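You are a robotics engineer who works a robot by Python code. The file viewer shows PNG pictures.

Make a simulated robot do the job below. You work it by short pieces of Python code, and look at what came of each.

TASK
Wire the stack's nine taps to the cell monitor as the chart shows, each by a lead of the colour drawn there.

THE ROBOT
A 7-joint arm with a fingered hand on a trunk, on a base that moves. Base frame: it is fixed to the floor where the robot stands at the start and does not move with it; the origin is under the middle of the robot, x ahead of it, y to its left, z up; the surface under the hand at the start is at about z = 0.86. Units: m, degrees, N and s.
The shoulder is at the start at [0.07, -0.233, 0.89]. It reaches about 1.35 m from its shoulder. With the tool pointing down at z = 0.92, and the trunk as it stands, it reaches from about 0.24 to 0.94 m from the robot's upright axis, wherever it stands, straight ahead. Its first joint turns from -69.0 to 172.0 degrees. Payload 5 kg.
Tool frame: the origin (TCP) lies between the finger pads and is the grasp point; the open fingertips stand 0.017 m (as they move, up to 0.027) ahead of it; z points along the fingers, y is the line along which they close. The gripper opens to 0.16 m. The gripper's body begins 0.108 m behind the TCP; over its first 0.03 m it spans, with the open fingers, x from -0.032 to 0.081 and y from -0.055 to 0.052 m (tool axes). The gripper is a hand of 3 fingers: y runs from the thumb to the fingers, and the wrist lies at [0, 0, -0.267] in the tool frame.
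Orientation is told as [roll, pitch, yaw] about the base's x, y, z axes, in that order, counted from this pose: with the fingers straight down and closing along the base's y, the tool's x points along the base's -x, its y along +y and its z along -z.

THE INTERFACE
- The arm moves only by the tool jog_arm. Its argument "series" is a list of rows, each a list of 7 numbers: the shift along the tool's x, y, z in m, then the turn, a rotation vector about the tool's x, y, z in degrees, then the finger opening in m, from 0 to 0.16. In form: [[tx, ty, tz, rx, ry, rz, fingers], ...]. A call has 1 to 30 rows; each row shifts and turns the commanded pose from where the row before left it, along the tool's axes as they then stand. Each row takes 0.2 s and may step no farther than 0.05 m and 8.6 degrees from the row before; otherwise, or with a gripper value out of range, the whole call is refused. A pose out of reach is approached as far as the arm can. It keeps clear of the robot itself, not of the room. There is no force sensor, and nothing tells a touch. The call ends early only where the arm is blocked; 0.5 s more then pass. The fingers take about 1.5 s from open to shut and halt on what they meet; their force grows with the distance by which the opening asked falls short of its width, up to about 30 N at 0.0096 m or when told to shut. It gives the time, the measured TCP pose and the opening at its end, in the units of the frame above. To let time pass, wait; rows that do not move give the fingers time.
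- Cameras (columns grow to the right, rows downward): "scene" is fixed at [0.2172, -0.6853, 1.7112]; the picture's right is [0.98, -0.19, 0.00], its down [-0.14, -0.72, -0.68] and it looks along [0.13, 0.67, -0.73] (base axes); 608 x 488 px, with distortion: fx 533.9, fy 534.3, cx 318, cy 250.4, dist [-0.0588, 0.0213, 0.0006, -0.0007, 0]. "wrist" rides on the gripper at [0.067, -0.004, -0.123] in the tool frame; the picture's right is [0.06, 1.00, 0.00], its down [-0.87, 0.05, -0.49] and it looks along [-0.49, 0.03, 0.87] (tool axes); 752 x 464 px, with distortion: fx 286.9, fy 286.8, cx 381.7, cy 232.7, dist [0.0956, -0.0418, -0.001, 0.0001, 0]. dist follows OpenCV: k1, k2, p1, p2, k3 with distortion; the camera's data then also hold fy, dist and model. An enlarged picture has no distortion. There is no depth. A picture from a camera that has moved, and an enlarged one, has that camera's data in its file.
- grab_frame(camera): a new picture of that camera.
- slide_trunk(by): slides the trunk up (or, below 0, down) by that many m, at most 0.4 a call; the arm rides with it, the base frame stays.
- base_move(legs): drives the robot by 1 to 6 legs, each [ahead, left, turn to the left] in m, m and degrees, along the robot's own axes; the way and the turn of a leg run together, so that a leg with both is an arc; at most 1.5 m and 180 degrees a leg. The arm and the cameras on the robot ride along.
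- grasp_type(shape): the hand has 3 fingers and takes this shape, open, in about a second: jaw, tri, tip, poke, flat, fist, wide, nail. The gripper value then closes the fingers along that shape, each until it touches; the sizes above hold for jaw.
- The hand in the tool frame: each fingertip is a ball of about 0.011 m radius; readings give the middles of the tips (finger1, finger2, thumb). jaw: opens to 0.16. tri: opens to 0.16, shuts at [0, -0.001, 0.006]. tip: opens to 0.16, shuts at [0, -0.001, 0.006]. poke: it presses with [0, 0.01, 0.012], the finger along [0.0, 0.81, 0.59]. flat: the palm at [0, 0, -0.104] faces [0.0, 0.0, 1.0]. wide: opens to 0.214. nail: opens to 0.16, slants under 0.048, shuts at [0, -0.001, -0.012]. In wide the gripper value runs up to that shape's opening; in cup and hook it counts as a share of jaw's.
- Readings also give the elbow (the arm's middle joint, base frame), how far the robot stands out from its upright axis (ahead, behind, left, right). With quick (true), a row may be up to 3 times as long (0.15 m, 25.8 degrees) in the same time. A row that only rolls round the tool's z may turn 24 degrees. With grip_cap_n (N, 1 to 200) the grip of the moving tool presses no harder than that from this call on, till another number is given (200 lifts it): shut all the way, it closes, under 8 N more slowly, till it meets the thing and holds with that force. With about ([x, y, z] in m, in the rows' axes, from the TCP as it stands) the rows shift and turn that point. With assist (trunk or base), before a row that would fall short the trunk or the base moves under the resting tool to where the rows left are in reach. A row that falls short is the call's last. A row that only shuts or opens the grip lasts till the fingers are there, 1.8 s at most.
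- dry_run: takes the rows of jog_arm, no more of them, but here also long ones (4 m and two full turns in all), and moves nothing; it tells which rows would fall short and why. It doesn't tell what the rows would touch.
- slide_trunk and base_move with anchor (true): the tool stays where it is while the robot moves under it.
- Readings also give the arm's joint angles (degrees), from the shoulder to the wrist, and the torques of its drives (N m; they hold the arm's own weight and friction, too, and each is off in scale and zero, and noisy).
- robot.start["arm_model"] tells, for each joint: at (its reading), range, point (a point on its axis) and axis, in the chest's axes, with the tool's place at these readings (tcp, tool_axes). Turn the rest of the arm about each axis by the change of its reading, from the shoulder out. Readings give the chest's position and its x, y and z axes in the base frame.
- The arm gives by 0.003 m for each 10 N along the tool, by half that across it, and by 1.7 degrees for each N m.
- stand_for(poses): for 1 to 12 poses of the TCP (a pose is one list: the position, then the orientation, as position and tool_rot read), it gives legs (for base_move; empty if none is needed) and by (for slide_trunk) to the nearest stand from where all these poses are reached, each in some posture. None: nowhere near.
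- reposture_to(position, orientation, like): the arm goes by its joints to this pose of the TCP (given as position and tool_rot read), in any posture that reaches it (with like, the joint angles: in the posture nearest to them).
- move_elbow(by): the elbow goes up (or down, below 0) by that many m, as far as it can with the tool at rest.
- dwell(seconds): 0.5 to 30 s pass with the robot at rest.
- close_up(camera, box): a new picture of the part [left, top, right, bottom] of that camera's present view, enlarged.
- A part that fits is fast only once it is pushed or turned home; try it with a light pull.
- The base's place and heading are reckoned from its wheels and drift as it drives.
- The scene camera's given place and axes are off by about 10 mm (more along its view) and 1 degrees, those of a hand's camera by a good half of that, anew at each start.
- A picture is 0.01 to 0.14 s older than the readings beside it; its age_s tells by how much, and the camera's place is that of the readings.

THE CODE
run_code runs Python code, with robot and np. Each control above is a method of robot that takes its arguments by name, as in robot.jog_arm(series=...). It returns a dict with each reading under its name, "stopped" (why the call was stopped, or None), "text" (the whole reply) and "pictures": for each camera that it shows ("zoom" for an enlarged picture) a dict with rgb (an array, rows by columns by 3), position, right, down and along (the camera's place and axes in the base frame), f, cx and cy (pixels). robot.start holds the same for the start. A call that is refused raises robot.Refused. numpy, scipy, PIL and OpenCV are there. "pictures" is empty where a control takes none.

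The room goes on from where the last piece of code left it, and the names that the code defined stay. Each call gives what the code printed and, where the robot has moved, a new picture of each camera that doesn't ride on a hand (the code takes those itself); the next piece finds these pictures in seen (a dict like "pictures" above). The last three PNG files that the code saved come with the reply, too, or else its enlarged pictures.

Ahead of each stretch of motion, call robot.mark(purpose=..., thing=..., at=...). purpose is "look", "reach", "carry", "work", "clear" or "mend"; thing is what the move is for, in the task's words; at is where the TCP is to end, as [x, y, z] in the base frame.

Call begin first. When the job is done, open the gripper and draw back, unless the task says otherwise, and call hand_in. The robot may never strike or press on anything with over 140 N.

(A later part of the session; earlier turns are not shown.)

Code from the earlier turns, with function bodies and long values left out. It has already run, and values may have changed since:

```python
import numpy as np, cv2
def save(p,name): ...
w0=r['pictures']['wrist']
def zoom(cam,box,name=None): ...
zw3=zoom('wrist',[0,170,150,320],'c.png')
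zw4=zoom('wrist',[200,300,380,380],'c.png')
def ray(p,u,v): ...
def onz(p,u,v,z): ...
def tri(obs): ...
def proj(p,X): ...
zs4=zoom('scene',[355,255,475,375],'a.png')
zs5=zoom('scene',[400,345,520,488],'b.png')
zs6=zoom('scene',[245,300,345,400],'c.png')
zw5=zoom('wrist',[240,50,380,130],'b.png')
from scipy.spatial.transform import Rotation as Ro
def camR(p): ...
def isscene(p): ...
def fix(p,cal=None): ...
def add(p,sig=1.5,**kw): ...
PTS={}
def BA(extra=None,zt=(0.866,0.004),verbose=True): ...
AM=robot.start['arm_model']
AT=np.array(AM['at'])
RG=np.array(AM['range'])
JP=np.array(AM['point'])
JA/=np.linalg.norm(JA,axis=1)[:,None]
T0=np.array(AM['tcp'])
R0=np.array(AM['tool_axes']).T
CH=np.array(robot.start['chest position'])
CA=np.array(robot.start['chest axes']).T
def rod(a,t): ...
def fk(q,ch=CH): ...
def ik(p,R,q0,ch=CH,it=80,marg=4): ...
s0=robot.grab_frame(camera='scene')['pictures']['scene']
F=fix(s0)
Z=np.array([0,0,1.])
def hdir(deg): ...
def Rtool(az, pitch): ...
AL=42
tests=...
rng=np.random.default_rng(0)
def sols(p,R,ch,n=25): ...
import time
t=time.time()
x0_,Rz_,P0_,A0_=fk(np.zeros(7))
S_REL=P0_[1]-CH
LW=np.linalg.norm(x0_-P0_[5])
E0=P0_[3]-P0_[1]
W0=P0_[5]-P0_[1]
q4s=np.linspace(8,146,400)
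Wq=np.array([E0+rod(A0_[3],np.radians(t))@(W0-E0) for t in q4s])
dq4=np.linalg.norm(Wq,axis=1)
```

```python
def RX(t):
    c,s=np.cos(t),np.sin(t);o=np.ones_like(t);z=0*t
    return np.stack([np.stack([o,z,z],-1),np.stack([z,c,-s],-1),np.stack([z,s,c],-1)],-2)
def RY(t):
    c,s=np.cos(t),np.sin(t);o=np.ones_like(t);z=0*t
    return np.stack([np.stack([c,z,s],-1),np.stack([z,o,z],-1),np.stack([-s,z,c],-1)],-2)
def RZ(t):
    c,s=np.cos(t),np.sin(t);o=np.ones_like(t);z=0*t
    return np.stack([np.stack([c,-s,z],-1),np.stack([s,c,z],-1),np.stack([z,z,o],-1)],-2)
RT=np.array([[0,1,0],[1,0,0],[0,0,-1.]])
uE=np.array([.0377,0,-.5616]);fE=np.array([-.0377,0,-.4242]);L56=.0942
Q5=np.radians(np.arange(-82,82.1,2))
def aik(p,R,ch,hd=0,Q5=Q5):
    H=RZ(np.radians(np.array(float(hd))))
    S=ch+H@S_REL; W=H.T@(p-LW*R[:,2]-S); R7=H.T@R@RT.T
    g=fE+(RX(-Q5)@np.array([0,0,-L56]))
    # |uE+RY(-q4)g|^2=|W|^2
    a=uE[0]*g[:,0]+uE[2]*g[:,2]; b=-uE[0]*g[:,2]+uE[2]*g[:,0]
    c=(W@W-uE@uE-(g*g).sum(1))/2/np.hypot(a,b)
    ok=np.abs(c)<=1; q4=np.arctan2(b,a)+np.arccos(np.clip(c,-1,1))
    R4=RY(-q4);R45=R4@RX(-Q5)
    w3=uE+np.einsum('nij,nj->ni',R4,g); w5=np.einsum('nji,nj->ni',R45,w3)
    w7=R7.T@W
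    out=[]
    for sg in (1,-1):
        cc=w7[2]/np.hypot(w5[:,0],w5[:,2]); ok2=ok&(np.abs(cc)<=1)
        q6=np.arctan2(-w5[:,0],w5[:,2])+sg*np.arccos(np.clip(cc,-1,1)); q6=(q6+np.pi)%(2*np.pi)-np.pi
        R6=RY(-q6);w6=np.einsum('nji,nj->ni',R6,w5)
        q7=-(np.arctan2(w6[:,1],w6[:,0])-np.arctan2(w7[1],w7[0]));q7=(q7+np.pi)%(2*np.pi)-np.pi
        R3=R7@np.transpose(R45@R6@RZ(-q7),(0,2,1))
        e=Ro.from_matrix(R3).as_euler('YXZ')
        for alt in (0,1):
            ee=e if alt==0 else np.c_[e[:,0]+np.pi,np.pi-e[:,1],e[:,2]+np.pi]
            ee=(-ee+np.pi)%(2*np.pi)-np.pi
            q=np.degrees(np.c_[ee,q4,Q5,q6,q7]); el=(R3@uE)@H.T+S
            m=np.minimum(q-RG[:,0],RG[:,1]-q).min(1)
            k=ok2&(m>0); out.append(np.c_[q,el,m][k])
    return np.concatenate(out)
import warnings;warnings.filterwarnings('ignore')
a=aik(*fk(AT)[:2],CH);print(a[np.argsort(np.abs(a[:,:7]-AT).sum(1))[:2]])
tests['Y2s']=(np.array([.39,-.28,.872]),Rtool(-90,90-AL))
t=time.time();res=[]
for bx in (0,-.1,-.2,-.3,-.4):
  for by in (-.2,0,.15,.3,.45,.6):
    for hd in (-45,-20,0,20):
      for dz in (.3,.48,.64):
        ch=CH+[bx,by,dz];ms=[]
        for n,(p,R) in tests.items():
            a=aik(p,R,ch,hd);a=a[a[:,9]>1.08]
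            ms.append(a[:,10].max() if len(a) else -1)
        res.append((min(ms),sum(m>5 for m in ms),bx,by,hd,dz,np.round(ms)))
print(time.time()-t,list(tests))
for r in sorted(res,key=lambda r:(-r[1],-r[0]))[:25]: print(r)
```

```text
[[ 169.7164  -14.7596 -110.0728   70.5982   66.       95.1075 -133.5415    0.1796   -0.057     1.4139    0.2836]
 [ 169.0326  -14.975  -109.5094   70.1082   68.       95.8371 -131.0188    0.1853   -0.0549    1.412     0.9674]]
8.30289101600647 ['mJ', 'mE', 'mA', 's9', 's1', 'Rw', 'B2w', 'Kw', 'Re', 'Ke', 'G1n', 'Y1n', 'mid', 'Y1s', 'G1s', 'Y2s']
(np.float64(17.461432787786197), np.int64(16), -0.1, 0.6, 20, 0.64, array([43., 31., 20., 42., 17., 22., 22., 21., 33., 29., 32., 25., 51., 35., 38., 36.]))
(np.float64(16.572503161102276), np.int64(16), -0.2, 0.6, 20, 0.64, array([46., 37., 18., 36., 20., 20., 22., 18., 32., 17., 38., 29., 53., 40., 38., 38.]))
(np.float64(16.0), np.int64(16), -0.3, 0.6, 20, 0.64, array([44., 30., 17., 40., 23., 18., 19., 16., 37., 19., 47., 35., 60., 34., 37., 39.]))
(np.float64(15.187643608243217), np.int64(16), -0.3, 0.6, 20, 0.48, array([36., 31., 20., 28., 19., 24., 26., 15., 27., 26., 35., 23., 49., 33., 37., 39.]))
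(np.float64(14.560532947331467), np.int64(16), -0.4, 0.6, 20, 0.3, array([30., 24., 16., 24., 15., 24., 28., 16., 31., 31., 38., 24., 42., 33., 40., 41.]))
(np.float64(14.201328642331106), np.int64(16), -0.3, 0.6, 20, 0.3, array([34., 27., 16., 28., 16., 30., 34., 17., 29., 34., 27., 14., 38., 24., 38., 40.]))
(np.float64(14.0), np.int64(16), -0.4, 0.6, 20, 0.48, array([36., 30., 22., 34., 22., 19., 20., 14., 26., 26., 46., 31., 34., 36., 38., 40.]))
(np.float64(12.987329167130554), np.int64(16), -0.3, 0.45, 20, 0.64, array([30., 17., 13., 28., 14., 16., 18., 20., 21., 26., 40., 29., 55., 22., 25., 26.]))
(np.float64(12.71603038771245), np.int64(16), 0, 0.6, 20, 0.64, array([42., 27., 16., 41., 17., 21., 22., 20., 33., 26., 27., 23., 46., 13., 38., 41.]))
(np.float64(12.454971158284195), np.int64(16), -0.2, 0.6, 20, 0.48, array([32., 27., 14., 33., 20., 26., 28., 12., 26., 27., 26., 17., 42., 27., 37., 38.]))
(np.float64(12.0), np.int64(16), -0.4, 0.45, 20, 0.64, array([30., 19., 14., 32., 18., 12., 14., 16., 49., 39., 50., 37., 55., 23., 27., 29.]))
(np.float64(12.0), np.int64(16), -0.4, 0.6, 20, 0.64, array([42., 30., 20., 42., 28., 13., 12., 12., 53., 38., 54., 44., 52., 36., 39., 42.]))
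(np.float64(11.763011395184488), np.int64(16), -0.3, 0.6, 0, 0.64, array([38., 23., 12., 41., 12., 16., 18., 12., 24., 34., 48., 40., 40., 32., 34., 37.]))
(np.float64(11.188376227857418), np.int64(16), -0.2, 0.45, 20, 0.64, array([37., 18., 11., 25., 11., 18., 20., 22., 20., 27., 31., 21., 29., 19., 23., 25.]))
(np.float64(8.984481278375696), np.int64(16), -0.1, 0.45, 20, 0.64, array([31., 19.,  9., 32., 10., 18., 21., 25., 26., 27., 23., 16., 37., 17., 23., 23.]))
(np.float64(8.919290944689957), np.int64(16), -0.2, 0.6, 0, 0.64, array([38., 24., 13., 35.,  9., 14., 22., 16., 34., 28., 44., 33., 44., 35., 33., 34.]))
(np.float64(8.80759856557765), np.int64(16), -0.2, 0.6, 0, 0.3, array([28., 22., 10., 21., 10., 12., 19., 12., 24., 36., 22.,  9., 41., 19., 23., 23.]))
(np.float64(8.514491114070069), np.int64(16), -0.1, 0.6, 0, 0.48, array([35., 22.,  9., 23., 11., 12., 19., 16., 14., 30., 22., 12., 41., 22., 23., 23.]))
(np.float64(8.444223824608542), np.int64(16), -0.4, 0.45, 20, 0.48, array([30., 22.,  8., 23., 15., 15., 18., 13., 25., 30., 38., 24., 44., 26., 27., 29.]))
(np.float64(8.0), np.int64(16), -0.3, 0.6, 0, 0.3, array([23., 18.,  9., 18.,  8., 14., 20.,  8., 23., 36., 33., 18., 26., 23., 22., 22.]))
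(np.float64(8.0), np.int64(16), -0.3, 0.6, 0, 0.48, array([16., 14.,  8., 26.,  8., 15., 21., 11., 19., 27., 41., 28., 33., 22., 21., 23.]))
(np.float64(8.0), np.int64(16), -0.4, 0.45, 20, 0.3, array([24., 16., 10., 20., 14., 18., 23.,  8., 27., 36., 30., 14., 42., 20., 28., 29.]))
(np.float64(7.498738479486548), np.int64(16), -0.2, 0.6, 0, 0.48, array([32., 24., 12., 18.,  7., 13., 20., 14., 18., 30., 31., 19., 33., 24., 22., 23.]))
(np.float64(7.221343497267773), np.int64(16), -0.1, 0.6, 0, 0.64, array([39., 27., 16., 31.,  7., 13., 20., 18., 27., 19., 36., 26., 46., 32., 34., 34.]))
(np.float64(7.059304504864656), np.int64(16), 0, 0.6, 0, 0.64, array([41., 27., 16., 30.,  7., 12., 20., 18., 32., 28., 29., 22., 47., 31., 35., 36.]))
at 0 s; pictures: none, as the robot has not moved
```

```python
def mk(az,AL=42):
    T={k:v for k,v in tests.items() if k[0] not in 'sm' or k=='mid'}
    for n in ('mJ','mE','mA','s9','s1'): T[n]=(PTS[n]+[0,0,.02],Rtool(az,-AL))
    return T
for az in (120,135,150,180,225):
  T=mk(az);res=[]
  for bx in (-.1,-.2,-.3,-.4,-.5):
    for by in (-.2,0,.15,.3):
      for hd in (-20,0,20,40):
        for dz in (.2,.35,.5,.64):
          ch=CH+[bx,by,dz];ms=[];q7=[]
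          for n,(p,R) in T.items():
            a=aik(p,R,ch,hd,Q5[::2]);a=a[a[:,9]>1.08]
            ms.append(a[:,10].max() if len(a) else -1); q7.append(a[a[:,10].argmax(),6] if len(a) else 0)
          res.append((round(min(ms)),int(sum(m>5 for m in ms)),bx,by,hd,dz,np.round(ms).astype(int).tolist(),np.round(q7).astype(int).tolist()))
  print(az,list(T))
  for r in sorted(res,key=lambda r:(-r[1],-r[0]))[:7]: print('  ',r)
```

```text
120 ['Rw', 'B2w', 'Kw', 'Re', 'Ke', 'G1n', 'Y1n', 'mid', 'Y1s', 'G1s', 'Y2s', 'mJ', 'mE', 'mA', 's9', 's1']
   (13, 16, -0.3, 0.3, 40, 0.64, [18, 18, 26, 19, 34, 30, 22, 33, 19, 26, 28, 27, 18, 13, 40, 13], [59, 50, 79, -137, -138, 136, 109, 139, 46, 39, 40, 104, 133, 8, 101, -2])
   (13, 16, -0.4, 0.3, 40, 0.64, [14, 13, 22, 31, 36, 37, 27, 31, 23, 30, 32, 34, 26, 17, 43, 18], [50, 117, 70, -141, -136, 135, 136, 141, 42, 40, 39, 101, 127, 14, 102, -150])
   (11, 16, -0.4, 0.3, 20, 0.64, [12, 11, 18, 46, 41, 46, 33, 50, 13, 17, 19, 35, 25, 12, 35, 14], [49, 126, 66, 123, 131, 126, 120, 121, 30, 26, 27, 15, 0, 14, 19, -3])
   (10, 16, -0.3, 0.3, 20, 0.64, [17, 14, 22, 19, 38, 36, 25, 46, 10, 14, 17, 27, 20, 11, 32, 10], [60, 116, 76, 153, -134, 121, 115, 117, 36, 29, 27, 99, 44, 24, 17, 1])
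   (10, 16, -0.5, 0.15, 40, 0.35, [10, 16, 12, 33, 34, 22, 14, 30, 15, 27, 28, 19, 13, 10, 27, 11], [69, 56, 74, -139, -128, 150, 158, 142, 15, 11, 13, 123, 146, 162, 144, 161])
   (10, 16, -0.5, 0.3, 40, 0.2, [17, 26, 10, 33, 26, 19, 11, 34, 17, 35, 39, 28, 18, 11, 34, 25], [131, 114, 66, -53, -131, 153, 161, 138, -5, -2, -6, 136, 144, 153, 138, 147])
   (10, 16, -0.5, 0.3, 40, 0.5, [10, 14, 12, 33, 22, 34, 26, 36, 29, 35, 37, 32, 25, 20, 37, 22], [130, 121, 63, -30, -124, 130, 130, 136, 24, 26, 29, 100, 125, 151, 98, 129])
135 ['Rw', 'B2w', 'Kw', 'Re', 'Ke', 'G1n', 'Y1n', 'mid', 'Y1s', 'G1s', 'Y2s', 'mJ', 'mE', 'mA', 's9', 's1']
   (14, 16, -0.4, 0.15, 40, 0.64, [18, 18, 24, 36, 43, 40, 28, 38, 14, 21, 23, 23, 18, 14, 40, 16], [62, 56, 78, 136, -129, 127, 121, 134, 44, 39, 39, 88, 51, 22, 90, -6])
   (13, 16, -0.4, 0.3, 40, 0.64, [14, 13, 22, 31, 36, 37, 27, 31, 23, 30, 32, 33, 23, 18, 43, 26], [50, 117, 70, -141, -136, 135, 136, 141, 42, 40, 39, 90, 84, 52, -19, -22])
   (11, 16, -0.3, 0.3, 40, 0.64, [18, 18, 26, 19, 34, 30, 22, 33, 19, 26, 28, 28, 17, 11, 37, 24], [59, 50, 79, -137, -138, 136, 109, 139, 46, 39, 40, 83, 69, 73, 82, 126])
   (11, 16, -0.4, 0.3, 20, 0.64, [12, 11, 18, 46, 41, 46, 33, 50, 13, 17, 19, 34, 26, 22, 45, 24], [49, 126, 66, 123, 131, 126, 120, 121, 30, 26, 27, -12, 60, 37, -3, -17])
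   (11, 16, -0.5, 0.15, 40, 0.64, [14, 11, 18, 49, 45, 43, 37, 47, 18, 26, 28, 32, 27, 17, 42, 20], [50, 44, 64, 114, 127, 129, 125, 125, 41, 39, 41, 95, 38, 10, 87, -11])
   (10, 16, -0.3, 0.3, 20, 0.64, [17, 14, 22, 19, 38, 36, 25, 46, 10, 14, 17, 26, 17, 14, 41, 21], [60, 116, 76, 153, -134, 121, 115, 117, 36, 29, 27, 53, -53, 51, -4, -13])
   (10, 16, -0.4, 0.3, 20, 0.5, [10, 14, 18, 29, 18, 35, 21, 44, 14, 17, 19, 25, 16, 10, 38, 11], [131, 120, 73, -143, -116, 135, 134, 128, 18, 16, 15, 145, 106, -25, 78, 121])
150 ['Rw', 'B2w', 'Kw', 'Re', 'Ke', 'G1n', 'Y1n', 'mid', 'Y1s', 'G1s', 'Y2s', 'mJ', 'mE', 'mA', 's9', 's1']
   (14, 16, -0.4, 0.15, 40, 0.64, [18, 18, 24, 36, 43, 40, 28, 38, 14, 21, 23, 24, 16, 14, 38, 27], [62, 56, 78, 136, -129, 127, 121, 134, 44, 39, 39, -27, -47, 54, 64, -24])
   (13, 16, -0.4, 0.3, 40, 0.64, [14, 13, 22, 31, 36, 37, 27, 31, 23, 30, 32, 35, 24, 16, 39, 33], [50, 117, 70, -141, -136, 135, 136, 141, 42, 40, 39, 63, -26, -33, 65, 8])
   (11, 16, -0.4, 0.3, 20, 0.64, [12, 11, 18, 46, 41, 46, 33, 50, 13, 17, 19, 34, 22, 20, 42, 36], [49, 126, 66, 123, 131, 126, 120, 121, 30, 26, 27, 53, 55, 65, 20, 7])
   (11, 16, -0.5, 0.15, 40, 0.64, [14, 11, 18, 49, 45, 43, 37, 47, 18, 26, 28, 31, 24, 23, 48, 32], [50, 44, 64, 114, 127, 129, 125, 125, 41, 39, 41, 62, 89, 44, 64, 16])
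   (10, 16, -0.3, 0.3, 20, 0.64, [17, 14, 22, 19, 38, 36, 25, 46, 10, 14, 17, 29, 17, 12, 40, 26], [60, 116, 76, 153, -134, 121, 115, 117, 36, 29, 27, 135, 37, 115, 47, 88])
   (10, 16, -0.3, 0.3, 40, 0.64, [18, 18, 26, 19, 34, 30, 22, 33, 19, 26, 28, 31, 19, 10, 36, 22], [59, 50, 79, -137, -138, 136, 109, 139, 46, 39, 40, 48, 40, -47, 65, 19])
   (10, 16, -0.5, 0, 40, 0.64, [14, 14, 10, 43, 17, 41, 40, 44, 10, 17, 21, 24, 23, 17, 41, 23], [55, 53, 60, 127, 154, 131, 131, 128, 44, 40, 41, 80, 43, 10, 2, -15])
180 ['Rw', 'B2w', 'Kw', 'Re', 'Ke', 'G1n', 'Y1n', 'mid', 'Y1s', 'G1s', 'Y2s', 'mJ', 'mE', 'mA', 's9', 's1']
   (14, 16, -0.4, 0.15, 40, 0.64, [18, 18, 24, 36, 43, 40, 28, 38, 14, 21, 23, 30, 19, 14, 39, 29], [62, 56, 78, 136, -129, 127, 121, 134, 44, 39, 39, 20, 14, 102, 33, -5])
   (13, 16, -0.3, 0.3, 40, 0.64, [18, 18, 26, 19, 34, 30, 22, 33, 19, 26, 28, 22, 22, 13, 39, 24], [59, 50, 79, -137, -138, 136, 109, 139, 46, 39, 40, -45, -40, -41, 38, -17])
   (13, 16, -0.4, 0.3, 40, 0.64, [14, 13, 22, 31, 36, 37, 27, 31, 23, 30, 32, 26, 30, 20, 40, 33], [50, 117, 70, -141, -136, 135, 136, 141, 42, 40, 39, 30, 21, 14, 42, 48])
   (11, 16, -0.4, 0.3, 20, 0.64, [12, 11, 18, 46, 41, 46, 33, 50, 13, 17, 19, 40, 29, 20, 52, 38], [49, 126, 66, 123, 131, 126, 120, 121, 30, 26, 27, 19, -32, -31, 17, -6])
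   (11, 16, -0.5, 0.15, 40, 0.64, [14, 11, 18, 49, 45, 43, 37, 47, 18, 26, 28, 36, 27, 21, 44, 40], [50, 44, 64, 114, 127, 129, 125, 125, 41, 39, 41, 33, -28, -27, 33, 7])
   (10, 16, -0.3, 0.3, 20, 0.64, [17, 14, 22, 19, 38, 36, 25, 46, 10, 14, 17, 35, 23, 13, 45, 27], [60, 116, 76, 153, -134, 121, 115, 117, 36, 29, 27, 14, -37, -39, 19, -12])
   (10, 16, -0.4, 0.3, 20, 0.5, [10, 14, 18, 29, 18, 35, 21, 44, 14, 17, 19, 30, 19, 10, 46, 30], [131, 120, 73, -143, -116, 135, 134, 128, 18, 16, 15, 22, -5, -139, 13, 25])
225 ['Rw', 'B2w', 'Kw', 'Re', 'Ke', 'G1n', 'Y1n', 'mid', 'Y1s', 'G1s', 'Y2s', 'mJ', 'mE', 'mA', 's9', 's1']
   (15, 16, -0.4, 0.3, 40, 0.5, [15, 19, 18, 30, 20, 28, 16, 37, 19, 32, 34, 20, 30, 22, 36, 30], [117, 107, 76, -141, -119, 143, 129, 135, 27, 22, 25, -16, -5, -6, 19, -5])
   (14, 16, -0.4, 0.15, 40, 0.64, [18, 18, 24, 36, 43, 40, 28, 38, 14, 21, 23, 30, 32, 22, 43, 37], [62, 56, 78, 136, -129, 127, 121, 134, 44, 39, 39, -5, -10, -44, 9, 7])
   (13, 16, -0.4, 0.3, 40, 0.64, [14, 13, 22, 31, 36, 37, 27, 31, 23, 30, 32, 13, 30, 32, 30, 42], [50, 117, 70, -141, -136, 135, 136, 141, 42, 40, 39, -45, -5, -10, 23, -3])
   (11, 16, -0.3, 0.3, 20, 0.5, [13, 17, 22, 28, 31, 24, 11, 35, 13, 15, 16, 32, 26, 14, 41, 30], [64, 109, 85, -136, -117, 133, 134, 125, 23, 18, 16, -9, -11, -12, -30, -14])
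   (11, 16, -0.4, 0.15, 40, 0.5, [14, 14, 22, 26, 29, 28, 14, 29, 14, 22, 24, 30, 22, 11, 30, 30], [67, 121, 84, -128, -143, 138, 141, 143, 31, 25, 26, -5, -6, -7, 11, -10])
   (11, 16, -0.4, 0.3, 20, 0.64, [12, 11, 18, 46, 41, 46, 33, 50, 13, 17, 19, 48, 42, 31, 59, 50], [49, 126, 66, 123, 131, 126, 120, 121, 30, 26, 27, -14, -13, -16, -27, -26])
   (11, 16, -0.5, 0.15, 40, 0.64, [14, 11, 18, 49, 45, 43, 37, 47, 18, 26, 28, 38, 39, 30, 48, 49], [50, 44, 64, 114, 127, 129, 125, 125, 41, 39, 41, 2, -2, -3, 6, -3])
at 0 s; pictures: none, as the robot has not moved
```

```python
robot.mark(purpose='reach',thing='red lead',at=[0.767,0.143,0.872])
r=robot.grasp_type(shape='tip');print(r['text'])
w1=robot.grab_frame(camera='wrist')['pictures']['wrist'];save(w1,'w.png')
def rpy2R(e): return Ro.from_euler('xyz',e,degrees=True).as_matrix()@np.diag([-1.,1,-1])
def R2rpy(R): return Ro.from_matrix(R@np.diag([-1.,1,-1])).as_euler('xyz',degrees=True)
print(robot.stand_for(poses=[list(p)+list(R2rpy(R)) for p,R in list(mk(160).values())[:16] if True][2:14])['text'])
```

```text
time: 0.9
position: [0.2566, 0.4061, 1.2062]
tool_rot: [0.0, 0.2, 0.0]
opening: 0.1601
shape: tip
fingertips: [[0.0153, 0.0905, 0.0075], [-0.0145, 0.0899, 0.0067], [-0.0004, -0.0913, 0.005]]
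joint angles: [169.4, -14.8, -109.8, 70.4, 66.5, 95.4, -132.8]
joint torques: [13.78, 29.88, 2.32, -14.38, -0.04, -0.21, -0.12]
elbow: [0.1812, -0.0587, 1.412]
trunk travel left (down, up): [-0.28, 0.66]
robot x, y, heading: [-0.002, 0.0012, 0.1]
stands out: [0.394, 0.28, 0.509, 0.318]
chest position: [0.0031, -0.0009, 0.8903]
chest axes: [[1.0, 0.0, -0.0018], [0.0, 1.0, -0.0002], [0.0018, 0.0002, 1.0]]
legs: [[-0.3, 0.075, 0.0], [0.0, 0.0, 30.0]]
by: -0.1
at 1 s; pictures: scene, w.png
```

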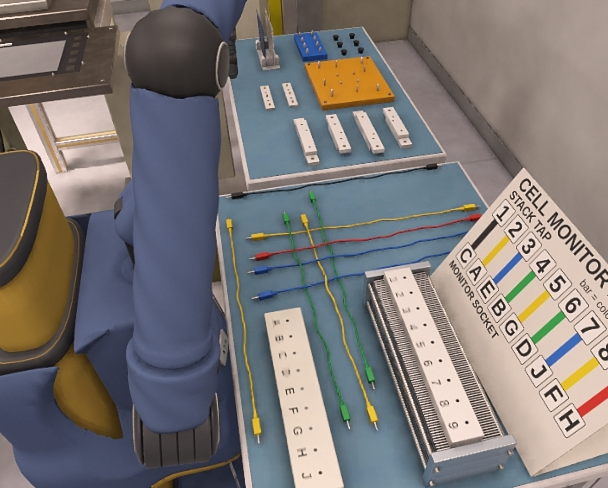

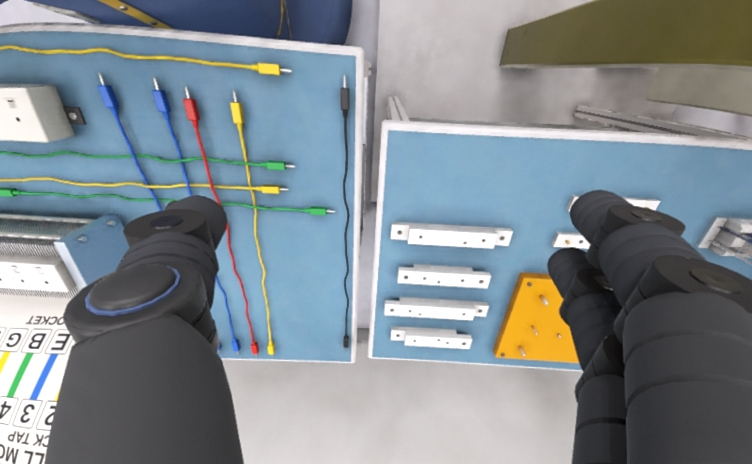

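```python
ch=CH+[-.4,.15,.62]
for n,(p,R) in mk(165).items():
    a=aik(p,R,ch,30);a=a[a[:,9]>1.05];a=a[a[:,10]>6]
    print(n,len(a))
    for row in a[::max(1,len(a)//5)]: print('    ',np.round(row[:7]).astype(int),np.round(row[7:10],2),round(row[10]))
```

```text
Rw 13
     [  77   45 -117   79  -76   40   58] [ 0.32 -0.14  1.4 ] 8
     [  79   44 -122   80  -72   42   60] [ 0.32 -0.13  1.41] 12
     [  82   43 -127   81  -68   45   61] [ 0.33 -0.12  1.43] 16
     [  84   42 -131   82  -64   46   63] [ 0.33 -0.11  1.44] 16
     [  86   41 -135   82  -60   48   65] [ 0.33 -0.1   1.45] 12
     [  88   40 -139   83  -56   50   68] [ 0.34 -0.09  1.46] 8
     [ 87  -1 141  79  76  40 143] [0.27 0.25 1.45] 6
B2w 13
     [  78   53 -121   83  -76   38   52] [ 0.3  -0.22  1.41] 8
     [  81   52 -127   84  -72   40   54] [ 0.3  -0.21  1.43] 12
     [  84   51 -132   85  -68   42   56] [ 0.31 -0.19  1.45] 15
     [  86   50 -137   85  -64   44   57] [ 0.31 -0.18  1.46] 10
     [ 88   5 141  85  68  42 130] [0.3  0.19 1.46] 6
     [ 86   4 138  84  72  40 131] [0.29 0.2  1.44] 9
     [ 84   2 134  83  76  38 133] [0.28 0.22 1.43] 8
Kw 19
     [  74   28 -110   70  -76   41   68] [0.32 0.03 1.36] 8
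     [  77   27 -116   71  -70   45   71] [0.32 0.04 1.38] 14
     [  80   26 -122   73  -64   48   75] [0.33 0.04 1.4 ] 20
     [  82   25 -127   74  -58   51   78] [0.33 0.05 1.42] 20
     [  84   24 -132   75  -52   53   82] [0.33 0.06 1.43] 15
     [  86   23 -136   76  -46   55   86] [0.33 0.07 1.45] 11
     [  88   22 -140   77  -40   56   89] [0.33 0.08 1.46] 7
Re 19
     [  52   48  -73   69  -20  -44 -163] [ 0.25 -0.2   1.27] 9
     [ 29  36 -27  70  -8 -51 153] [ 0.16 -0.16  1.12] 19
     [ 25  29 -15  70  -2 -52 136] [ 0.12 -0.12  1.08] 36
     [ 24  22  -5  70   4 -52 120] [ 0.1  -0.08  1.05] 45
     [ 83  -8 134  70   6 -22 -33] [0.23 0.3  1.42] 13
     [ 74 -14 115  70  12 -24 -16] [0.19 0.33 1.34] 9
     [ 54 -17  77  69  20 -31  17] [0.1  0.31 1.19] 6
Ke 26
     [  72   30 -106   60  -32  -42 -129] [0.32 0.   1.34] 41
     [  55   32  -73   61  -22  -53 -162] [ 0.27 -0.05  1.24] 10
     [ 38  23 -39  63   4 -57 149] [ 0.18 -0.02  1.12] 23
     [ 35  18 -28  62  14 -56 130] [0.15 0.01 1.09] 41
     [ 33  10 -15  61  24 -52 109] [0.11 0.07 1.06] 33
     [ 41 -17  37  60  32 -28  51] [0.04 0.29 1.12] 6
G1n 39
     [  2  36  -1 100 -70 -14 119] [-0.01 -0.28  1.06] 14
     [  4  47 -16 102 -56  -6 124] [ 0.04 -0.34  1.13] 28
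     [ 12  58 -34 103 -42  -1 130] [ 0.09 -0.37  1.21] 41
     [ 28  65 -60 104 -28   3 137] [ 0.15 -0.38  1.28] 35
     [ 54  67 -95 104 -14   5 144] [ 0.2  -0.35  1.36] 28
     [  77   64 -127  105    0    6  151] [ 0.25 -0.31  1.42] 20
Y1n 38
     [-10  35  -2 115 -64 -18 122] [-0.09 -0.32  1.05] 20
     [ -7  47 -15 116 -50 -14 126] [-0.03 -0.38  1.12] 28
     [  0  58 -32 116 -36 -11 131] [ 0.04 -0.4   1.2 ] 28
     [ 18  66 -59 117 -22  -8 136] [ 0.12 -0.4   1.27] 27
     [ 48  69 -97 117  -8  -7 142] [ 0.18 -0.37  1.35] 27
     [  74   64 -132  117    6   -7  147] [ 0.25 -0.32  1.41] 15
mid 40
     [ -4  43  11  92 -76  -2 109] [-0.02 -0.35  1.11] 8
     [ -6  55  -3  94 -60   8 115] [ 0.01 -0.42  1.19] 24
     [ -2  66 -20  96 -44  15 122] [ 0.06 -0.45  1.27] 40
     [ 15  75 -49  97 -28  19 130] [ 0.11 -0.45  1.35] 42
     [  55   78 -100   98  -12   21  139] [ 0.16 -0.43  1.42] 33
Y1s 4
     [ 80 -13 139 118   2  -5  38] [0.2  0.34 1.38] 8
     [ 79 -14 138 118   4  -6  38] [0.19 0.34 1.37] 9
     [ 77 -15 136 118   6  -6  39] [0.18 0.35 1.37] 8
     [ 76 -16 134 118   8  -6  40] [0.17 0.36 1.36] 7
G1s 23
     [ 85  -3 140 103  -2   8  27] [0.26 0.26 1.44] 7
     [ 81  -7 133 103   6   7  31] [0.23 0.29 1.4 ] 14
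     [ 77 -11 126 103  14   7  36] [0.21 0.32 1.36] 12
     [ 72 -14 119 102  22   6  40] [0.18 0.33 1.32] 9
     [ 67 -16 111 102  30   4  44] [0.15 0.34 1.28] 7
     [ 36 -16  68  98  68 -11  61] [0.01 0.25 1.07] 7
Y2s 39
     [ 86   0 139  98  -2  11  25] [0.27 0.24 1.44] 8
     [ 79  -7 128  98  12  11  33] [0.23 0.29 1.38] 16
     [ 70 -12 115  97  26   8  41] [0.19 0.31 1.31] 11
     [ 61 -15 100  96  40   4  48] [0.14 0.31 1.23] 8
     [ 50 -15  85  95  54  -2  56] [0.09 0.29 1.16] 8
     [ 38 -12  68  93  68 -10  62] [0.04 0.23 1.08] 11
mJ 119
     [  51    5  130  119  -76  -88 -112] [0.18 0.12 1.14] 8
     [  49   -2  121  121  -30  -86 -147] [0.14 0.18 1.13] 21
     [ 43  -3 101 120  52 -86 150] [0.11 0.16 1.09] 20
     [-54  32  43 121 -28 -46 -11] [-0.37 -0.47  1.22] 12
     [ 90  38 135 119  68 -60  62] [ 0.33 -0.13  1.48] 12
     [-45 111 -48 121  38 -48  39] [ 0.17 -0.41  1.62] 21
mE 36
     [ 63 -15 120 129  16 -76 165] [0.14 0.32 1.25] 7
     [ 70  -9 124 129  30 -76 143] [0.2  0.29 1.3 ] 14
     [ 85  10 136 128  44 -72 103] [0.31 0.15 1.44] 11
     [-49  38  26 129 -14 -62 -12] [-0.31 -0.48  1.2 ] 15
     [  71   97 -133  129   12  -61   24] [ 0.02 -0.53  1.5 ] 14
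     [-59 113 -23 129  26 -63  45] [ 0.21 -0.37  1.59] 7
mA 60
     [  73   74 -122  131  -58  -75   97] [ 0.19 -0.39  1.44] 13
     [ -9  76 -34 132 -34 -78  54] [ 0.06 -0.48  1.36] 12
     [-25  72 -20 132 -10 -78  26] [ 0.   -0.5   1.33] 12
     [-29  68 -18 132  14 -78   0] [-0.03 -0.5   1.3 ] 12
     [-29  61 -20 132  38 -78 -28] [-0.07 -0.49  1.24] 12
s9 67
     [ 45   3  81 103  56 -72 164] [0.16 0.12 1.12] 8
     [-55  66  38 105 -34 -40  19] [-0.09 -0.55  1.37] 11
     [ 96  22 125 105  42 -44 105] [0.34 0.02 1.54] 22
     [ 121  111 -140  105  -32  -39   22] [-0.08 -0.55  1.39] 7
     [-14 107 -43 106  -6 -32  51] [ 0.1  -0.46  1.64] 38
     [-57 134 -38 106  20 -35  79] [ 0.28 -0.22  1.69] 9
s1 25
     [ -3  41  13 113 -66 -76  23] [-0.02 -0.33  1.09] 18
     [  4  65 -13 113 -64 -65  51] [ 0.08 -0.43  1.27] 20
     [ 55  78 -80 114 -54 -56  67] [ 0.16 -0.42  1.43] 30
     [101  -5 139 116  12 -41 136] [0.25 0.28 1.59] 8
     [ 91 -14 126 115  22 -43 146] [0.2  0.35 1.5 ] 9
at 1 s; pictures: none, as the robot has not moved
```

```python
F=fix(s0)
for z in (.75,.85,.95): print(z,onz(F,112,82,z),onz(F,0,97,z))
print('floor legs',onz(F,62,168,0),onz(F,122,165,0),onz(F,30,150,0))
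Fw=fix(w0)
print('olive',[onz(Fw,*u,0) for u in [(503,65),(508,30)]],[onz(Fw,*u,.8) for u in [(590,0),(752,60)]])
print('side table',onz(Fw,382,121,.86),onz(Fw,752,141,.86))
z=zoom('scene',[0,0,200,220],'a.png')
T=mk(165);res=[]
for bx in (-.3,-.4,-.5,-.6,-.7):
  for by in (0,.15,.3,.45):
    for hd in (-20,0,20,40,60,80):
      for dz in (0,.2,.35,.5,.64):
        ch=CH+[bx,by,dz];ms=[];q7=[]
        for n,(p,R) in T.items():
            a=aik(p,R,ch,hd,Q5[::2]);a=a[(a[:,9]>1.05)&(a[:,2]<30)]
            ms.append(a[:,10].max() if len(a) else -1); q7.append(a[a[:,10].argmax(),6] if len(a) else 0)
        res.append((round(min(ms)),int(sum(m>5 for m in ms)),bx,by,hd,dz,np.round(ms).astype(int).tolist(),np.round(q7).astype(int).tolist()))
print(list(T))
for r in sorted(res,key=lambda r:(-r[1],-r[0]))[:20]: print('  ',r)
```

```text
0.75 [-0.1597  1.2535  0.75  ] [-0.5613  1.248   0.75  ]
0.85 [-0.1202  1.0525  0.85  ] [-0.48    1.0476  0.85  ]
0.95 [-0.0806  0.8516  0.95  ] [-0.3988  0.8472  0.95  ]
floor legs [-0.6678  1.8522  0.    ] [-0.3465  1.8009  0.    ] [-0.8713  2.0733  0.    ]
olive [array([0.1517, 0.8653, 0.    ]), array([0.0442, 0.8524, 0.    ])] [array([0.0926, 0.6842, 0.8   ]), array([0.1433, 0.9659, 0.8   ])]
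side table [0.2547 0.4036 0.86  ] [0.2541 0.9668 0.86  ]
['Rw', 'B2w', 'Kw', 'Re', 'Ke', 'G1n', 'Y1n', 'mid', 'Y1s', 'G1s', 'Y2s', 'mJ', 'mE', 'mA', 's9', 's1']
   (16, 16, -0.7, 0.45, 60, 0.35, [19, 19, 17, 16, 24, 32, 22, 34, 30, 40, 38, 17, 31, 22, 22, 27], [103, 77, 88, -137, -148, 138, 150, 117, -40, -48, -55, 53, 86, 90, -119, 17])
   (14, 16, -0.7, 0.45, 60, 0.2, [15, 14, 18, 25, 30, 28, 17, 32, 18, 30, 34, 16, 23, 16, 19, 25], [66, 58, 127, -129, -133, 127, 128, 137, -19, -62, -61, 70, 91, 96, -120, 24])
   (13, 16, -0.5, 0.45, 40, 0.35, [18, 20, 16, 21, 30, 37, 24, 38, 25, 26, 28, 26, 16, 13, 29, 31], [35, 24, 61, -130, -139, 134, 133, 119, -37, -42, -45, 68, 67, 44, 2, 39])
   (13, 16, -0.7, 0, 80, 0.35, [24, 26, 17, 25, 28, 26, 19, 23, 25, 30, 33, 30, 18, 13, 31, 23], [96, 88, 119, -147, 125, 145, 153, 147, -15, -24, -28, 95, 102, 87, 115, 61])
   (13, 16, -0.7, 0.15, 80, 0.35, [25, 25, 27, 37, 19, 20, 13, 19, 26, 33, 37, 14, 30, 18, 17, 22], [85, 76, 102, -103, -153, 151, 159, 150, -14, -30, -35, 100, 94, 101, 72, 118])
   (13, 16, -0.7, 0.3, 60, 0.35, [16, 19, 13, 30, 29, 36, 26, 38, 27, 33, 32, 31, 22, 14, 37, 30], [101, 121, 100, 126, -143, 134, 145, 121, -34, -41, -44, 86, 90, 65, 108, 40])
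   (12, 16, -0.5, 0.3, 60, 0.5, [30, 37, 12, 45, 32, 26, 24, 23, 31, 38, 38, 18, 28, 16, 38, 23], [50, 45, 80, -127, -140, 144, 148, 127, -17, -24, -28, 67, 57, 62, 89, 70])
   (12, 16, -0.6, 0.45, 60, 0.35, [27, 27, 26, 44, 43, 24, 18, 28, 27, 33, 36, 12, 22, 23, 27, 20], [36, 40, 48, -126, -127, 148, 154, 106, -27, -48, -51, 52, 76, 77, -69, 103])
   (12, 16, -0.7, 0.15, 60, 0.2, [16, 17, 17, 20, 26, 26, 16, 34, 14, 19, 21, 15, 12, 18, 25, 26], [111, 105, 146, -152, -142, 146, 156, 136, -31, -40, -45, 96, 50, 73, 25, 58])
   (11, 16, -0.4, 0.3, 40, 0.64, [14, 13, 22, 47, 43, 37, 27, 31, 13, 11, 12, 38, 26, 17, 39, 31], [50, 42, 70, 125, 129, 135, 136, 141, -153, -161, 158, 41, 36, 34, 50, 46])
   (11, 16, -0.6, 0.15, 60, 0.35, [23, 26, 15, 21, 27, 28, 23, 30, 22, 25, 26, 22, 11, 12, 20, 28], [57, 43, 98, -151, -130, 143, 149, 140, -14, -26, -30, 77, 77, 75, 103, 64])
   (11, 16, -0.6, 0.3, 60, 0.35, [26, 28, 23, 44, 22, 28, 21, 27, 24, 30, 31, 23, 22, 11, 32, 22], [38, 31, 65, -128, -138, 144, 151, 143, -30, -37, -38, 76, 77, 78, 103, 38])
   (11, 16, -0.7, 0.3, 60, 0.2, [17, 17, 17, 21, 20, 32, 23, 33, 17, 24, 26, 23, 15, 11, 29, 26], [82, 69, 141, -128, -152, 140, 145, 125, -44, -50, -51, 91, 96, 50, 110, 42])
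   (10, 16, -0.3, 0.45, 20, 0.64, [11, 10, 18, 21, 32, 40, 29, 55, 22, 21, 22, 44, 31, 19, 46, 32], [46, 35, 68, -151, 140, 116, 109, 116, -148, -151, -149, 32, 27, 17, 26, 3])
   (10, 16, -0.3, 0.45, 40, 0.5, [26, 32, 14, 32, 25, 25, 14, 35, 23, 35, 35, 14, 22, 10, 32, 22], [52, 43, 73, -135, -147, 146, 133, 135, -29, -28, -30, 44, 31, 19, 67, 43])
   (10, 16, -0.4, 0.15, 60, 0.64, [23, 22, 29, 29, 45, 21, 24, 18, 10, 14, 14, 14, 18, 11, 39, 25], [63, 54, 80, -143, 127, 151, 143, 153, 7, -10, -16, 44, 33, 21, 75, 58])
   (10, 16, -0.4, 0.3, 60, 0.64, [22, 35, 26, 38, 31, 21, 28, 11, 32, 34, 34, 10, 14, 18, 27, 31], [50, 48, 70, -134, 141, 150, 142, 106, -9, -20, -24, 60, 45, 33, 83, 75])
   (10, 16, -0.4, 0.45, 40, 0.5, [12, 19, 10, 17, 34, 34, 22, 38, 30, 33, 30, 30, 30, 16, 32, 28], [46, 34, 63, -155, -138, 135, 144, 133, -29, -33, -39, 52, 43, 43, 71, 45])
   (10, 16, -0.4, 0.45, 40, 0.64, [10, 10, 18, 28, 42, 33, 33, 24, 30, 10, 22, 30, 37, 27, 44, 39], [36, 26, 59, -144, 130, 139, 137, 148, -29, -60, -51, 55, 41, 36, 63, 45])
   (10, 16, -0.4, 0.45, 60, 0.64, [38, 45, 26, 10, 34, 14, 22, 12, 44, 38, 20, 13, 10, 13, 10, 40], [45, 40, 59, -120, -138, 158, 145, 89, -18, -25, -26, 74, 60, 45, 23, 74])
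at 1 s; pictures: a.png
```

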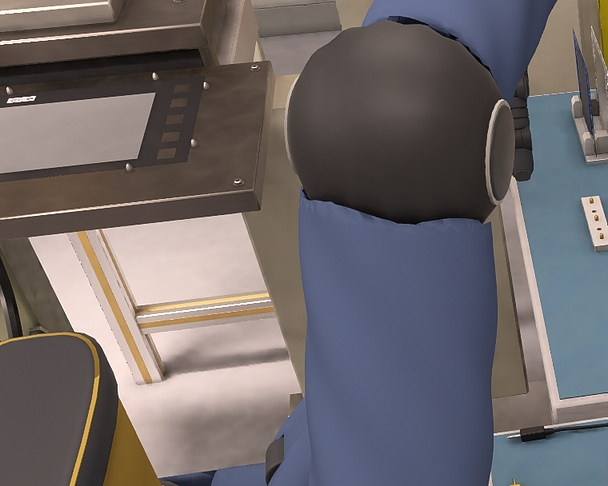

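```python
from scipy.spatial.transform import Slerp
ST={'p':np.array(r['position']),'R':rpy2R(r['tool_rot']),'g':0.16,'last':r}
def meas(r=None):
    r=r or ST['last']; return np.array(r['position']),rpy2R(r['tool_rot'])
def rows_from(poses,p0=None,R0=None):
    p=ST['p'] if p0 is None else p0;R=ST['R'] if R0 is None else R0;rows=[]
    for q,Q,g in poses:
        rows.append([*map(float,R.T@(q-p)),*map(float,np.degrees(Ro.from_matrix(R.T@Q).as_rotvec())),float(g)]);p,R=q,Q
    return rows
def line(p1,R1,g1=None,step=.04,ang=7.5,p0=None,R0=None,g0=None):
    p0=ST['p'] if p0 is None else p0;R0=ST['R'] if R0 is None else R0;g0=ST['g'] if g0 is None else g0
    g1=g0 if g1 is None else g1
    rv=Ro.from_matrix(R0.T@R1).as_rotvec()
    n=int(max(1,np.ceil(np.linalg.norm(p1-p0)/step-1e-6),np.ceil(np.degrees(np.linalg.norm(rv))/ang-1e-6)))
    return [(p0+(p1-p0)*t,R0@Ro.from_rotvec(rv*t).as_matrix(),g0+(g1-g0)*t) for t in np.arange(1,n+1)/n]
def show(r):
    p,R=meas(r)
    print('t',r['time'],'pos',p,'err mm',np.round((p-ST['p'])*1000,1),'rot err',np.round(np.degrees(Ro.from_matrix(R@ST['R'].T).as_rotvec()),1),'open',r['opening'],'stopped',r['stopped'])
    print('  q',r['joint angles'],'elbow',r['elbow'],'trunk',r['trunk travel left (down, up)'],'tips',r['fingertips'])
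def go(poses,quiet=False,**kw):
    for i in range(0,len(poses),30):
        ps=poses[i:i+30]
        r=robot.jog_arm(series=rows_from(ps),**kw)
        ST['last']=r;ST['p'],ST['R'],ST['g']=ps[-1]
        if r['stopped']:
            print(r['text']);ST['p'],ST['R']=meas(r);return r
    if not quiet: show(r)
    return r
def dry(poses):
    return robot.dry_run(series=rows_from(poses))['text']
def wrist(name='w.png'):
    p=robot.grab_frame(camera='wrist')['pictures']['wrist']
    if name: save(p,name)
    return p
ps=line(ST['p']+[0,0,.0],Rtool(185,38),0.03)
print(dry(ps))
```

```text
Traceback (most recent call last):
  File "code17", line 3, in <module>
    ST={'p':np.array(r['position']),'R':rpy2R(r['tool_rot']),'g':0.16,'last':r}
                     ~^^^^^^^^^^^^
TypeError: tuple indices must be integers or slices, not str
at 1 s; pictures: none, as the robot has not moved
```

```python
from scipy.spatial.transform import Slerp
ST={'p':np.array([0.2566,0.4061,1.2062]),'R':rpy2R([0,0.1,0]),'g':0.16,'last':robot.start}
def meas(r=None):
    r=r or ST['last']; return np.array(r['position']),rpy2R(r['tool_rot'])
def rows_from(poses,p0=None,R0=None):
    p=ST['p'] if p0 is None else p0;R=ST['R'] if R0 is None else R0;rows=[]
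    for q,Q,g in poses:
        rows.append([*map(float,R.T@(q-p)),*map(float,np.degrees(Ro.from_matrix(R.T@Q).as_rotvec())),float(g)]);p,R=q,Q
    return rows
def line(p1,R1,g1=None,step=.04,ang=7.5,p0=None,R0=None,g0=None):
    p0=ST['p'] if p0 is None else p0;R0=ST['R'] if R0 is None else R0;g0=ST['g'] if g0 is None else g0
    g1=g0 if g1 is None else g1; p1=np.array(p1,float)
    rv=Ro.from_matrix(R0.T@R1).as_rotvec()
    n=int(max(1,np.ceil(np.linalg.norm(p1-p0)/step-1e-6),np.ceil(np.degrees(np.linalg.norm(rv))/ang-1e-6)))
    return [(p0+(p1-p0)*t,R0@Ro.from_rotvec(rv*t).as_matrix(),g0+(g1-g0)*t) for t in np.arange(1,n+1)/n]
def show(r):
    p,R=meas(r)
    print('t',r['time'],'pos',p,'err mm',np.round((p-ST['p'])*1000,1),'rot err',np.round(np.degrees(Ro.from_matrix(R@ST['R'].T).as_rotvec()),1),'open',r['opening'],'stopped',r['stopped'])
    print('  q',r['joint angles'],'elbow',r['elbow'],'trunk',r['trunk travel left (down, up)'],'tips',r['fingertips'])
def go(poses,quiet=False,**kw):
    for i in range(0,len(poses),30):
        ps=poses[i:i+30]
        r=robot.jog_arm(series=rows_from(ps),**kw)
        ST['last']=r;ST['p'],ST['R'],ST['g']=ps[-1]
        if r['stopped']:
            print(r['text']);ST['p'],ST['R']=meas(r);return r
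    if not quiet: show(r)
    return r
def dry(poses):
    return robot.dry_run(series=rows_from(poses))['text']
def wrist(name='w.png'):
    p=robot.grab_frame(camera='wrist')['pictures']['wrist']
    if name: save(p,name)
    return p
ps=line(ST['p']+[0,0,.0],Rtool(190,38),0.03)
print(dry(ps))
```

```text
every row is in reach
fingertips at the last pose, as now bent (base frame): [[0.224, 0.492, 1.211], [0.248, 0.496, 1.193], [0.269, 0.315, 1.204]]
at 1 s; pictures: scene
```

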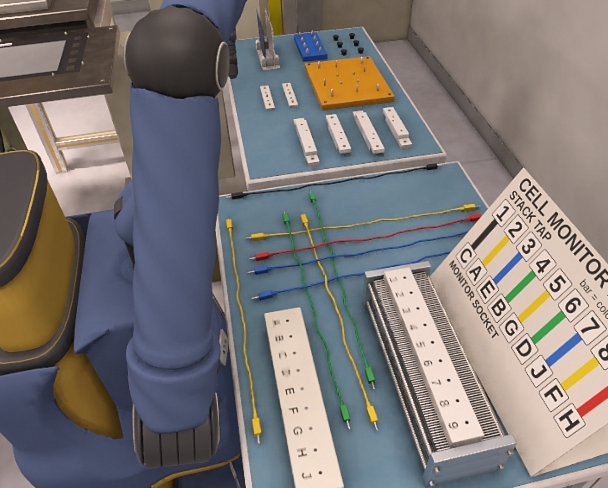

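```python
robot.mark(purpose='look',thing='floor behind the robot',at=[0.257,0.406,1.206])
r=go(ps+[ps[-1]]*2)
w2=wrist()
```

```text
t 4.1 pos [0.2556 0.4061 1.2071] err mm [-1.   0.   0.9] rot err [-0.   0.1 -0. ] open 0.0286 stopped None
  q [135.4, -15.2, -81.3, 69.7, 34.6, 105.0, -144.8] elbow [0.4438, -0.0507, 1.2707] trunk [-0.28, 0.66] tips [[0.0153, 0.0229, 0.0061], [-0.0161, 0.0224, 0.0061], [0.0006, -0.0249, 0.0039]]
at 4 s; pictures: scene, w.png
```

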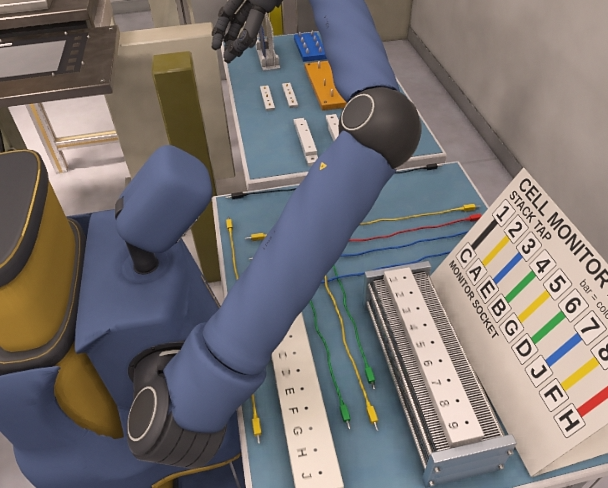

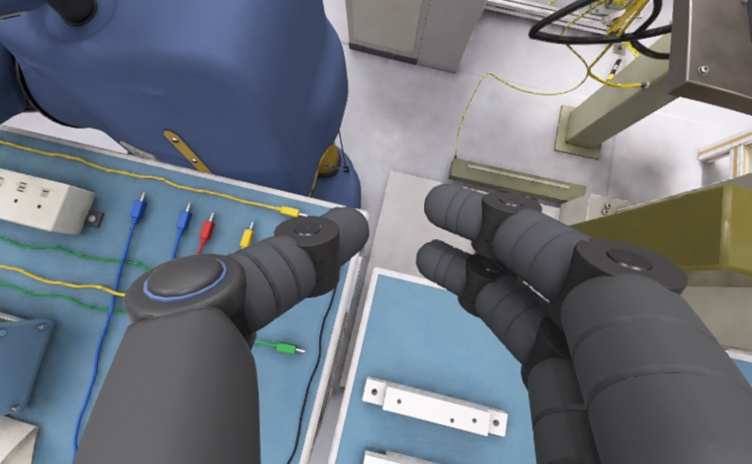

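```python
z1=zoom('wrist',[230,160,600,340],'a.png')
z2=zoom('scene',[200,0,290,72],'b.png')
z3=zoom('wrist',[320,0,700,230],'c.png')
Fw=fix(w2)
print([onz(Fw,*u,0) for u in [(352,49),(455,72),(455,160),(450,180),(556,150),(560,106),(390,170)]])
```

```text
[array([-0.8232,  0.051 ,  0.    ]), array([-0.8296,  0.5869,  0.    ]), array([-0.3737,  0.6784,  0.    ]), array([-0.268 ,  0.6742,  0.    ]), array([-0.5329,  1.1504,  0.    ]), array([-0.7661,  1.1346,  0.    ]), array([-0.2502,  0.3772,  0.    ])]
at 4 s; pictures: a.png, b.png, c.png
```

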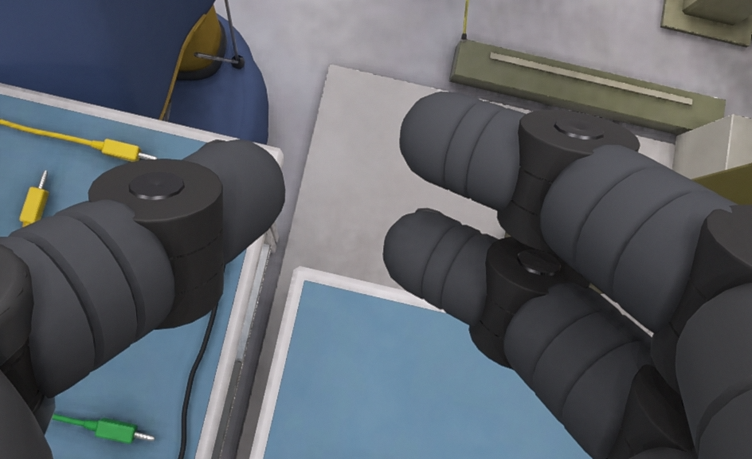

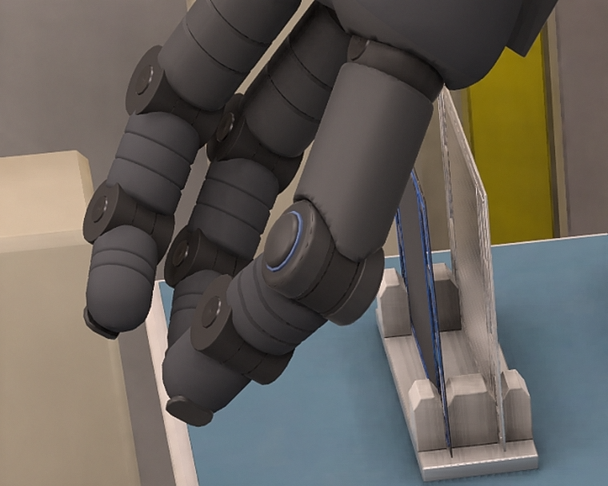

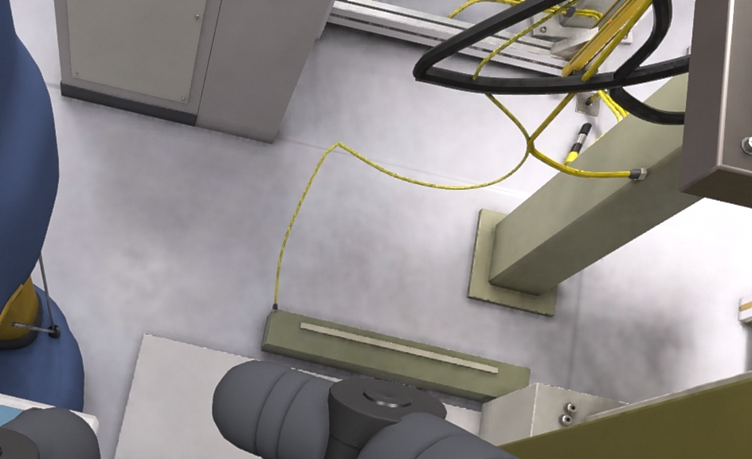

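```python
def totool(p,r=None):
    P,R=meas(r);q=dict(p)
    q['position']=R.T@(np.array(p['position'])-P)
    for k in ('right','down','along'): q[k]=R.T@np.array(p[k])
    return q
def onx(p,u,v,x):
    o,d=ray(p,u,v);return o+d*(x-o[0])/d[0]
zt=totool(fix(z1));print(zt['position'],zt['along'])
print(proj(zt,np.array(ST['last']['fingertips'])))
print('f1 tip',onx(zt,455,145,.0153),'DIP',onx(zt,578,130,.0153+.012))
wt=totool(fix(w2))
print('f1 PIP',onx(wt,630,260,.0153+.015),'th DIP',onx(zt,156,185,.013),'th PIP',onx(wt,185,277,.019))
def Rins(az,pitch=0):
    z=-hdir(az)*np.cos(np.radians(pitch))-Z*np.sin(np.radians(pitch));x=Z*np.cos(np.radians(pitch))-hdir(az)*np.sin(np.radians(pitch))*1
    x=x-(x@z)*z;x/=np.linalg.norm(x)
    return np.c_[x,np.cross(z,x),z]
def mk2(az):
    T={}
    for n in ('mJ','mE','mA','s9','s5','s1'): T[n]=(PTS[n]+[0,0,.027],Rins(az))
    for n,p,h in [('Rw',(.27,.129),180),('B2w',(.26,.02),180),('Kw',(.24,.35),180),('Re',(.755,.143),0),('Ke',(.725,.35),0),('G2n',(.41,.29),90),('Y1n',(.2,.235),90),('mid',(.35,.03),110),('Y1s',(.196,-.25),270),('G1s',(.347,-.26),270),('G2s',(.41,-.2),270)]:
        T[n]=(np.array([*p,.877]),Rtool(h+180,0))
    return T
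T=mk2(140);res=[]
for bx in (-.2,-.3,-.4):
  for by in (-.15,0,.1,.2):
    for hd in (-40,-20,0,20,40,60,80):
      for dz in (-.2,0,.2,.35,.5,.64):
        ch=CH+[bx,by,dz];ms=[];q7=[]
        for n,(p,R) in T.items():
            a=aik(p,R,ch,hd,Q5[::2]);a=a[((a[:,9]>1.05)|(a[:,7]<0.05))&(a[:,2]<30)]
            ms.append(a[:,10].max() if len(a) else -1); q7.append(a[a[:,10].argmax(),6] if len(a) else 0)
        res.append((round(min(ms)),int(sum(m>5 for m in ms)),bx,by,hd,dz,np.round(ms).astype(int).tolist(),np.round(q7).astype(int).tolist()))
print(list(T))
for r_ in sorted(res,key=lambda r:(-r[1],-r[0]))[:15]: print('  ',r_)
```

```text
[ 0.0679 -0.0052 -0.1222] [-0.4865  0.0286  0.8732]
[[419.8943 127.7987]
 [399.6892 241.4671]
 [211.2428 177.5435]]
f1 tip [ 0.0153  0.0292 -0.0025] DIP [ 0.0273  0.0462 -0.0199]
f1 PIP [ 0.0303  0.0574 -0.0617] th DIP [ 0.013  -0.0309 -0.0234] th PIP [ 0.019  -0.0517 -0.0626]
['mJ', 'mE', 'mA', 's9', 's5', 's1', 'Rw', 'B2w', 'Kw', 'Re', 'Ke', 'G2n', 'Y1n', 'mid', 'Y1s', 'G1s', 'G2s']
   (18, 17, -0.3, 0.2, 20, 0.64, [30, 26, 18, 38, 30, 22, 23, 21, 23, 25, 27, 26, 21, 26, 22, 30, 29], [112, 100, 91, 103, 91, 83, -92, -106, -72, -28, -17, -4, 15, -40, 129, 127, 133])
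   (18, 17, -0.4, 0.2, 20, 0.5, [25, 21, 19, 39, 31, 22, 21, 18, 22, 24, 24, 22, 20, 19, 21, 25, 18], [103, 86, 73, 92, 78, 69, -93, -104, -75, -44, -58, -7, 13, -39, 135, 138, 133])
   (18, 17, -0.4, 0.2, 40, 0.64, [26, 23, 18, 30, 30, 26, 26, 25, 26, 31, 30, 26, 22, 30, 28, 43, 40], [119, 105, 95, 117, 98, 87, -103, -115, -80, -38, -33, -11, 4, -47, 129, 129, 132])
   (14, 17, -0.3, 0.1, 20, 0.64, [27, 21, 14, 32, 25, 18, 24, 22, 24, 29, 21, 26, 22, 26, 18, 29, 26], [103, 93, 88, 94, 85, 80, -83, -93, -70, -25, -30, 1, 21, -29, 139, 139, 143])
   (14, 17, -0.3, 0.2, 40, 0.64, [20, 19, 14, 26, 28, 22, 17, 15, 23, 26, 26, 26, 14, 24, 20, 33, 36], [121, 108, 98, 117, 97, 86, -96, -112, -68, 49, 61, -1, 15, -44, 125, 128, 132])
   (14, 17, -0.4, 0.1, 40, 0.64, [26, 18, 14, 30, 27, 22, 26, 25, 26, 30, 24, 26, 26, 26, 23, 37, 30], [109, 97, 90, 104, 88, 82, -92, -103, -76, -44, -65, -6, 13, -38, 138, 135, 136])
   (13, 17, -0.4, 0.1, 40, 0.5, [19, 16, 14, 26, 27, 21, 18, 14, 22, 18, 23, 22, 17, 19, 13, 30, 28], [99, 83, 73, 94, 74, 66, -84, -92, -68, 43, -14, 0, 22, -23, 141, 139, 144])
   (12, 17, -0.2, 0.2, 20, 0.64, [22, 23, 17, 34, 28, 21, 14, 12, 22, 26, 26, 25, 14, 20, 14, 26, 30], [112, 103, 94, 104, 91, 82, -83, -100, -61, 56, 67, 7, 28, -34, 125, 129, 135])
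   (11, 17, -0.2, 0.2, 0, 0.64, [32, 29, 22, 38, 30, 22, 22, 18, 21, 23, 11, 25, 21, 24, 18, 26, 26], [108, 96, 89, 99, 88, 81, -87, -99, -70, 50, 6, 1, 20, -34, 130, 131, 137])
   (11, 17, -0.4, 0.2, 40, 0.5, [17, 18, 16, 22, 26, 26, 15, 14, 20, 18, 18, 19, 11, 25, 20, 35, 36], [114, 94, 79, 114, 87, 71, -92, -107, -72, 39, 50, -4, 14, -40, 127, 131, 136])
   (10, 17, -0.2, 0.1, 20, 0.64, [23, 18, 12, 30, 22, 15, 19, 13, 22, 26, 23, 25, 21, 21, 10, 22, 25], [106, 97, 90, 96, 85, 78, -72, -84, -58, 61, 69, 11, 34, -21, 137, 139, 147])
   (10, 17, -0.3, 0.1, 40, 0.64, [22, 15, 10, 30, 23, 18, 19, 16, 24, 26, 26, 26, 19, 24, 15, 28, 30], [113, 100, 92, 102, 89, 81, -83, -96, -64, 54, 64, 4, 25, -31, 135, 136, 142])
   (10, 17, -0.3, 0.2, 20, 0.5, [19, 14, 14, 29, 25, 22, 13, 10, 22, 20, 19, 22, 11, 18, 12, 27, 24], [106, 88, 75, 97, 78, 67, -83, -95, -64, 51, 61, 3, 25, -32, 135, 135, 145])
   (10, 17, -0.4, 0.1, 60, 0.64, [14, 14, 10, 12, 10, 10, 23, 20, 26, 29, 29, 27, 20, 30, 24, 30, 31], [123, 106, 95, -134, 103, 90, -97, -106, -75, 47, -20, -5, 10, -40, 147, 142, 141])
   (10, 17, -0.4, 0.2, 60, 0.64, [10, 14, 14, 11, 10, 10, 21, 22, 24, 30, 26, 30, 17, 31, 30, 29, 31], [136, 117, 102, 142, 117, 98, -105, -118, -82, 42, 55, -12, -2, -49, 142, 143, 141])
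at 4 s; pictures: none, as the robot has not moved
```

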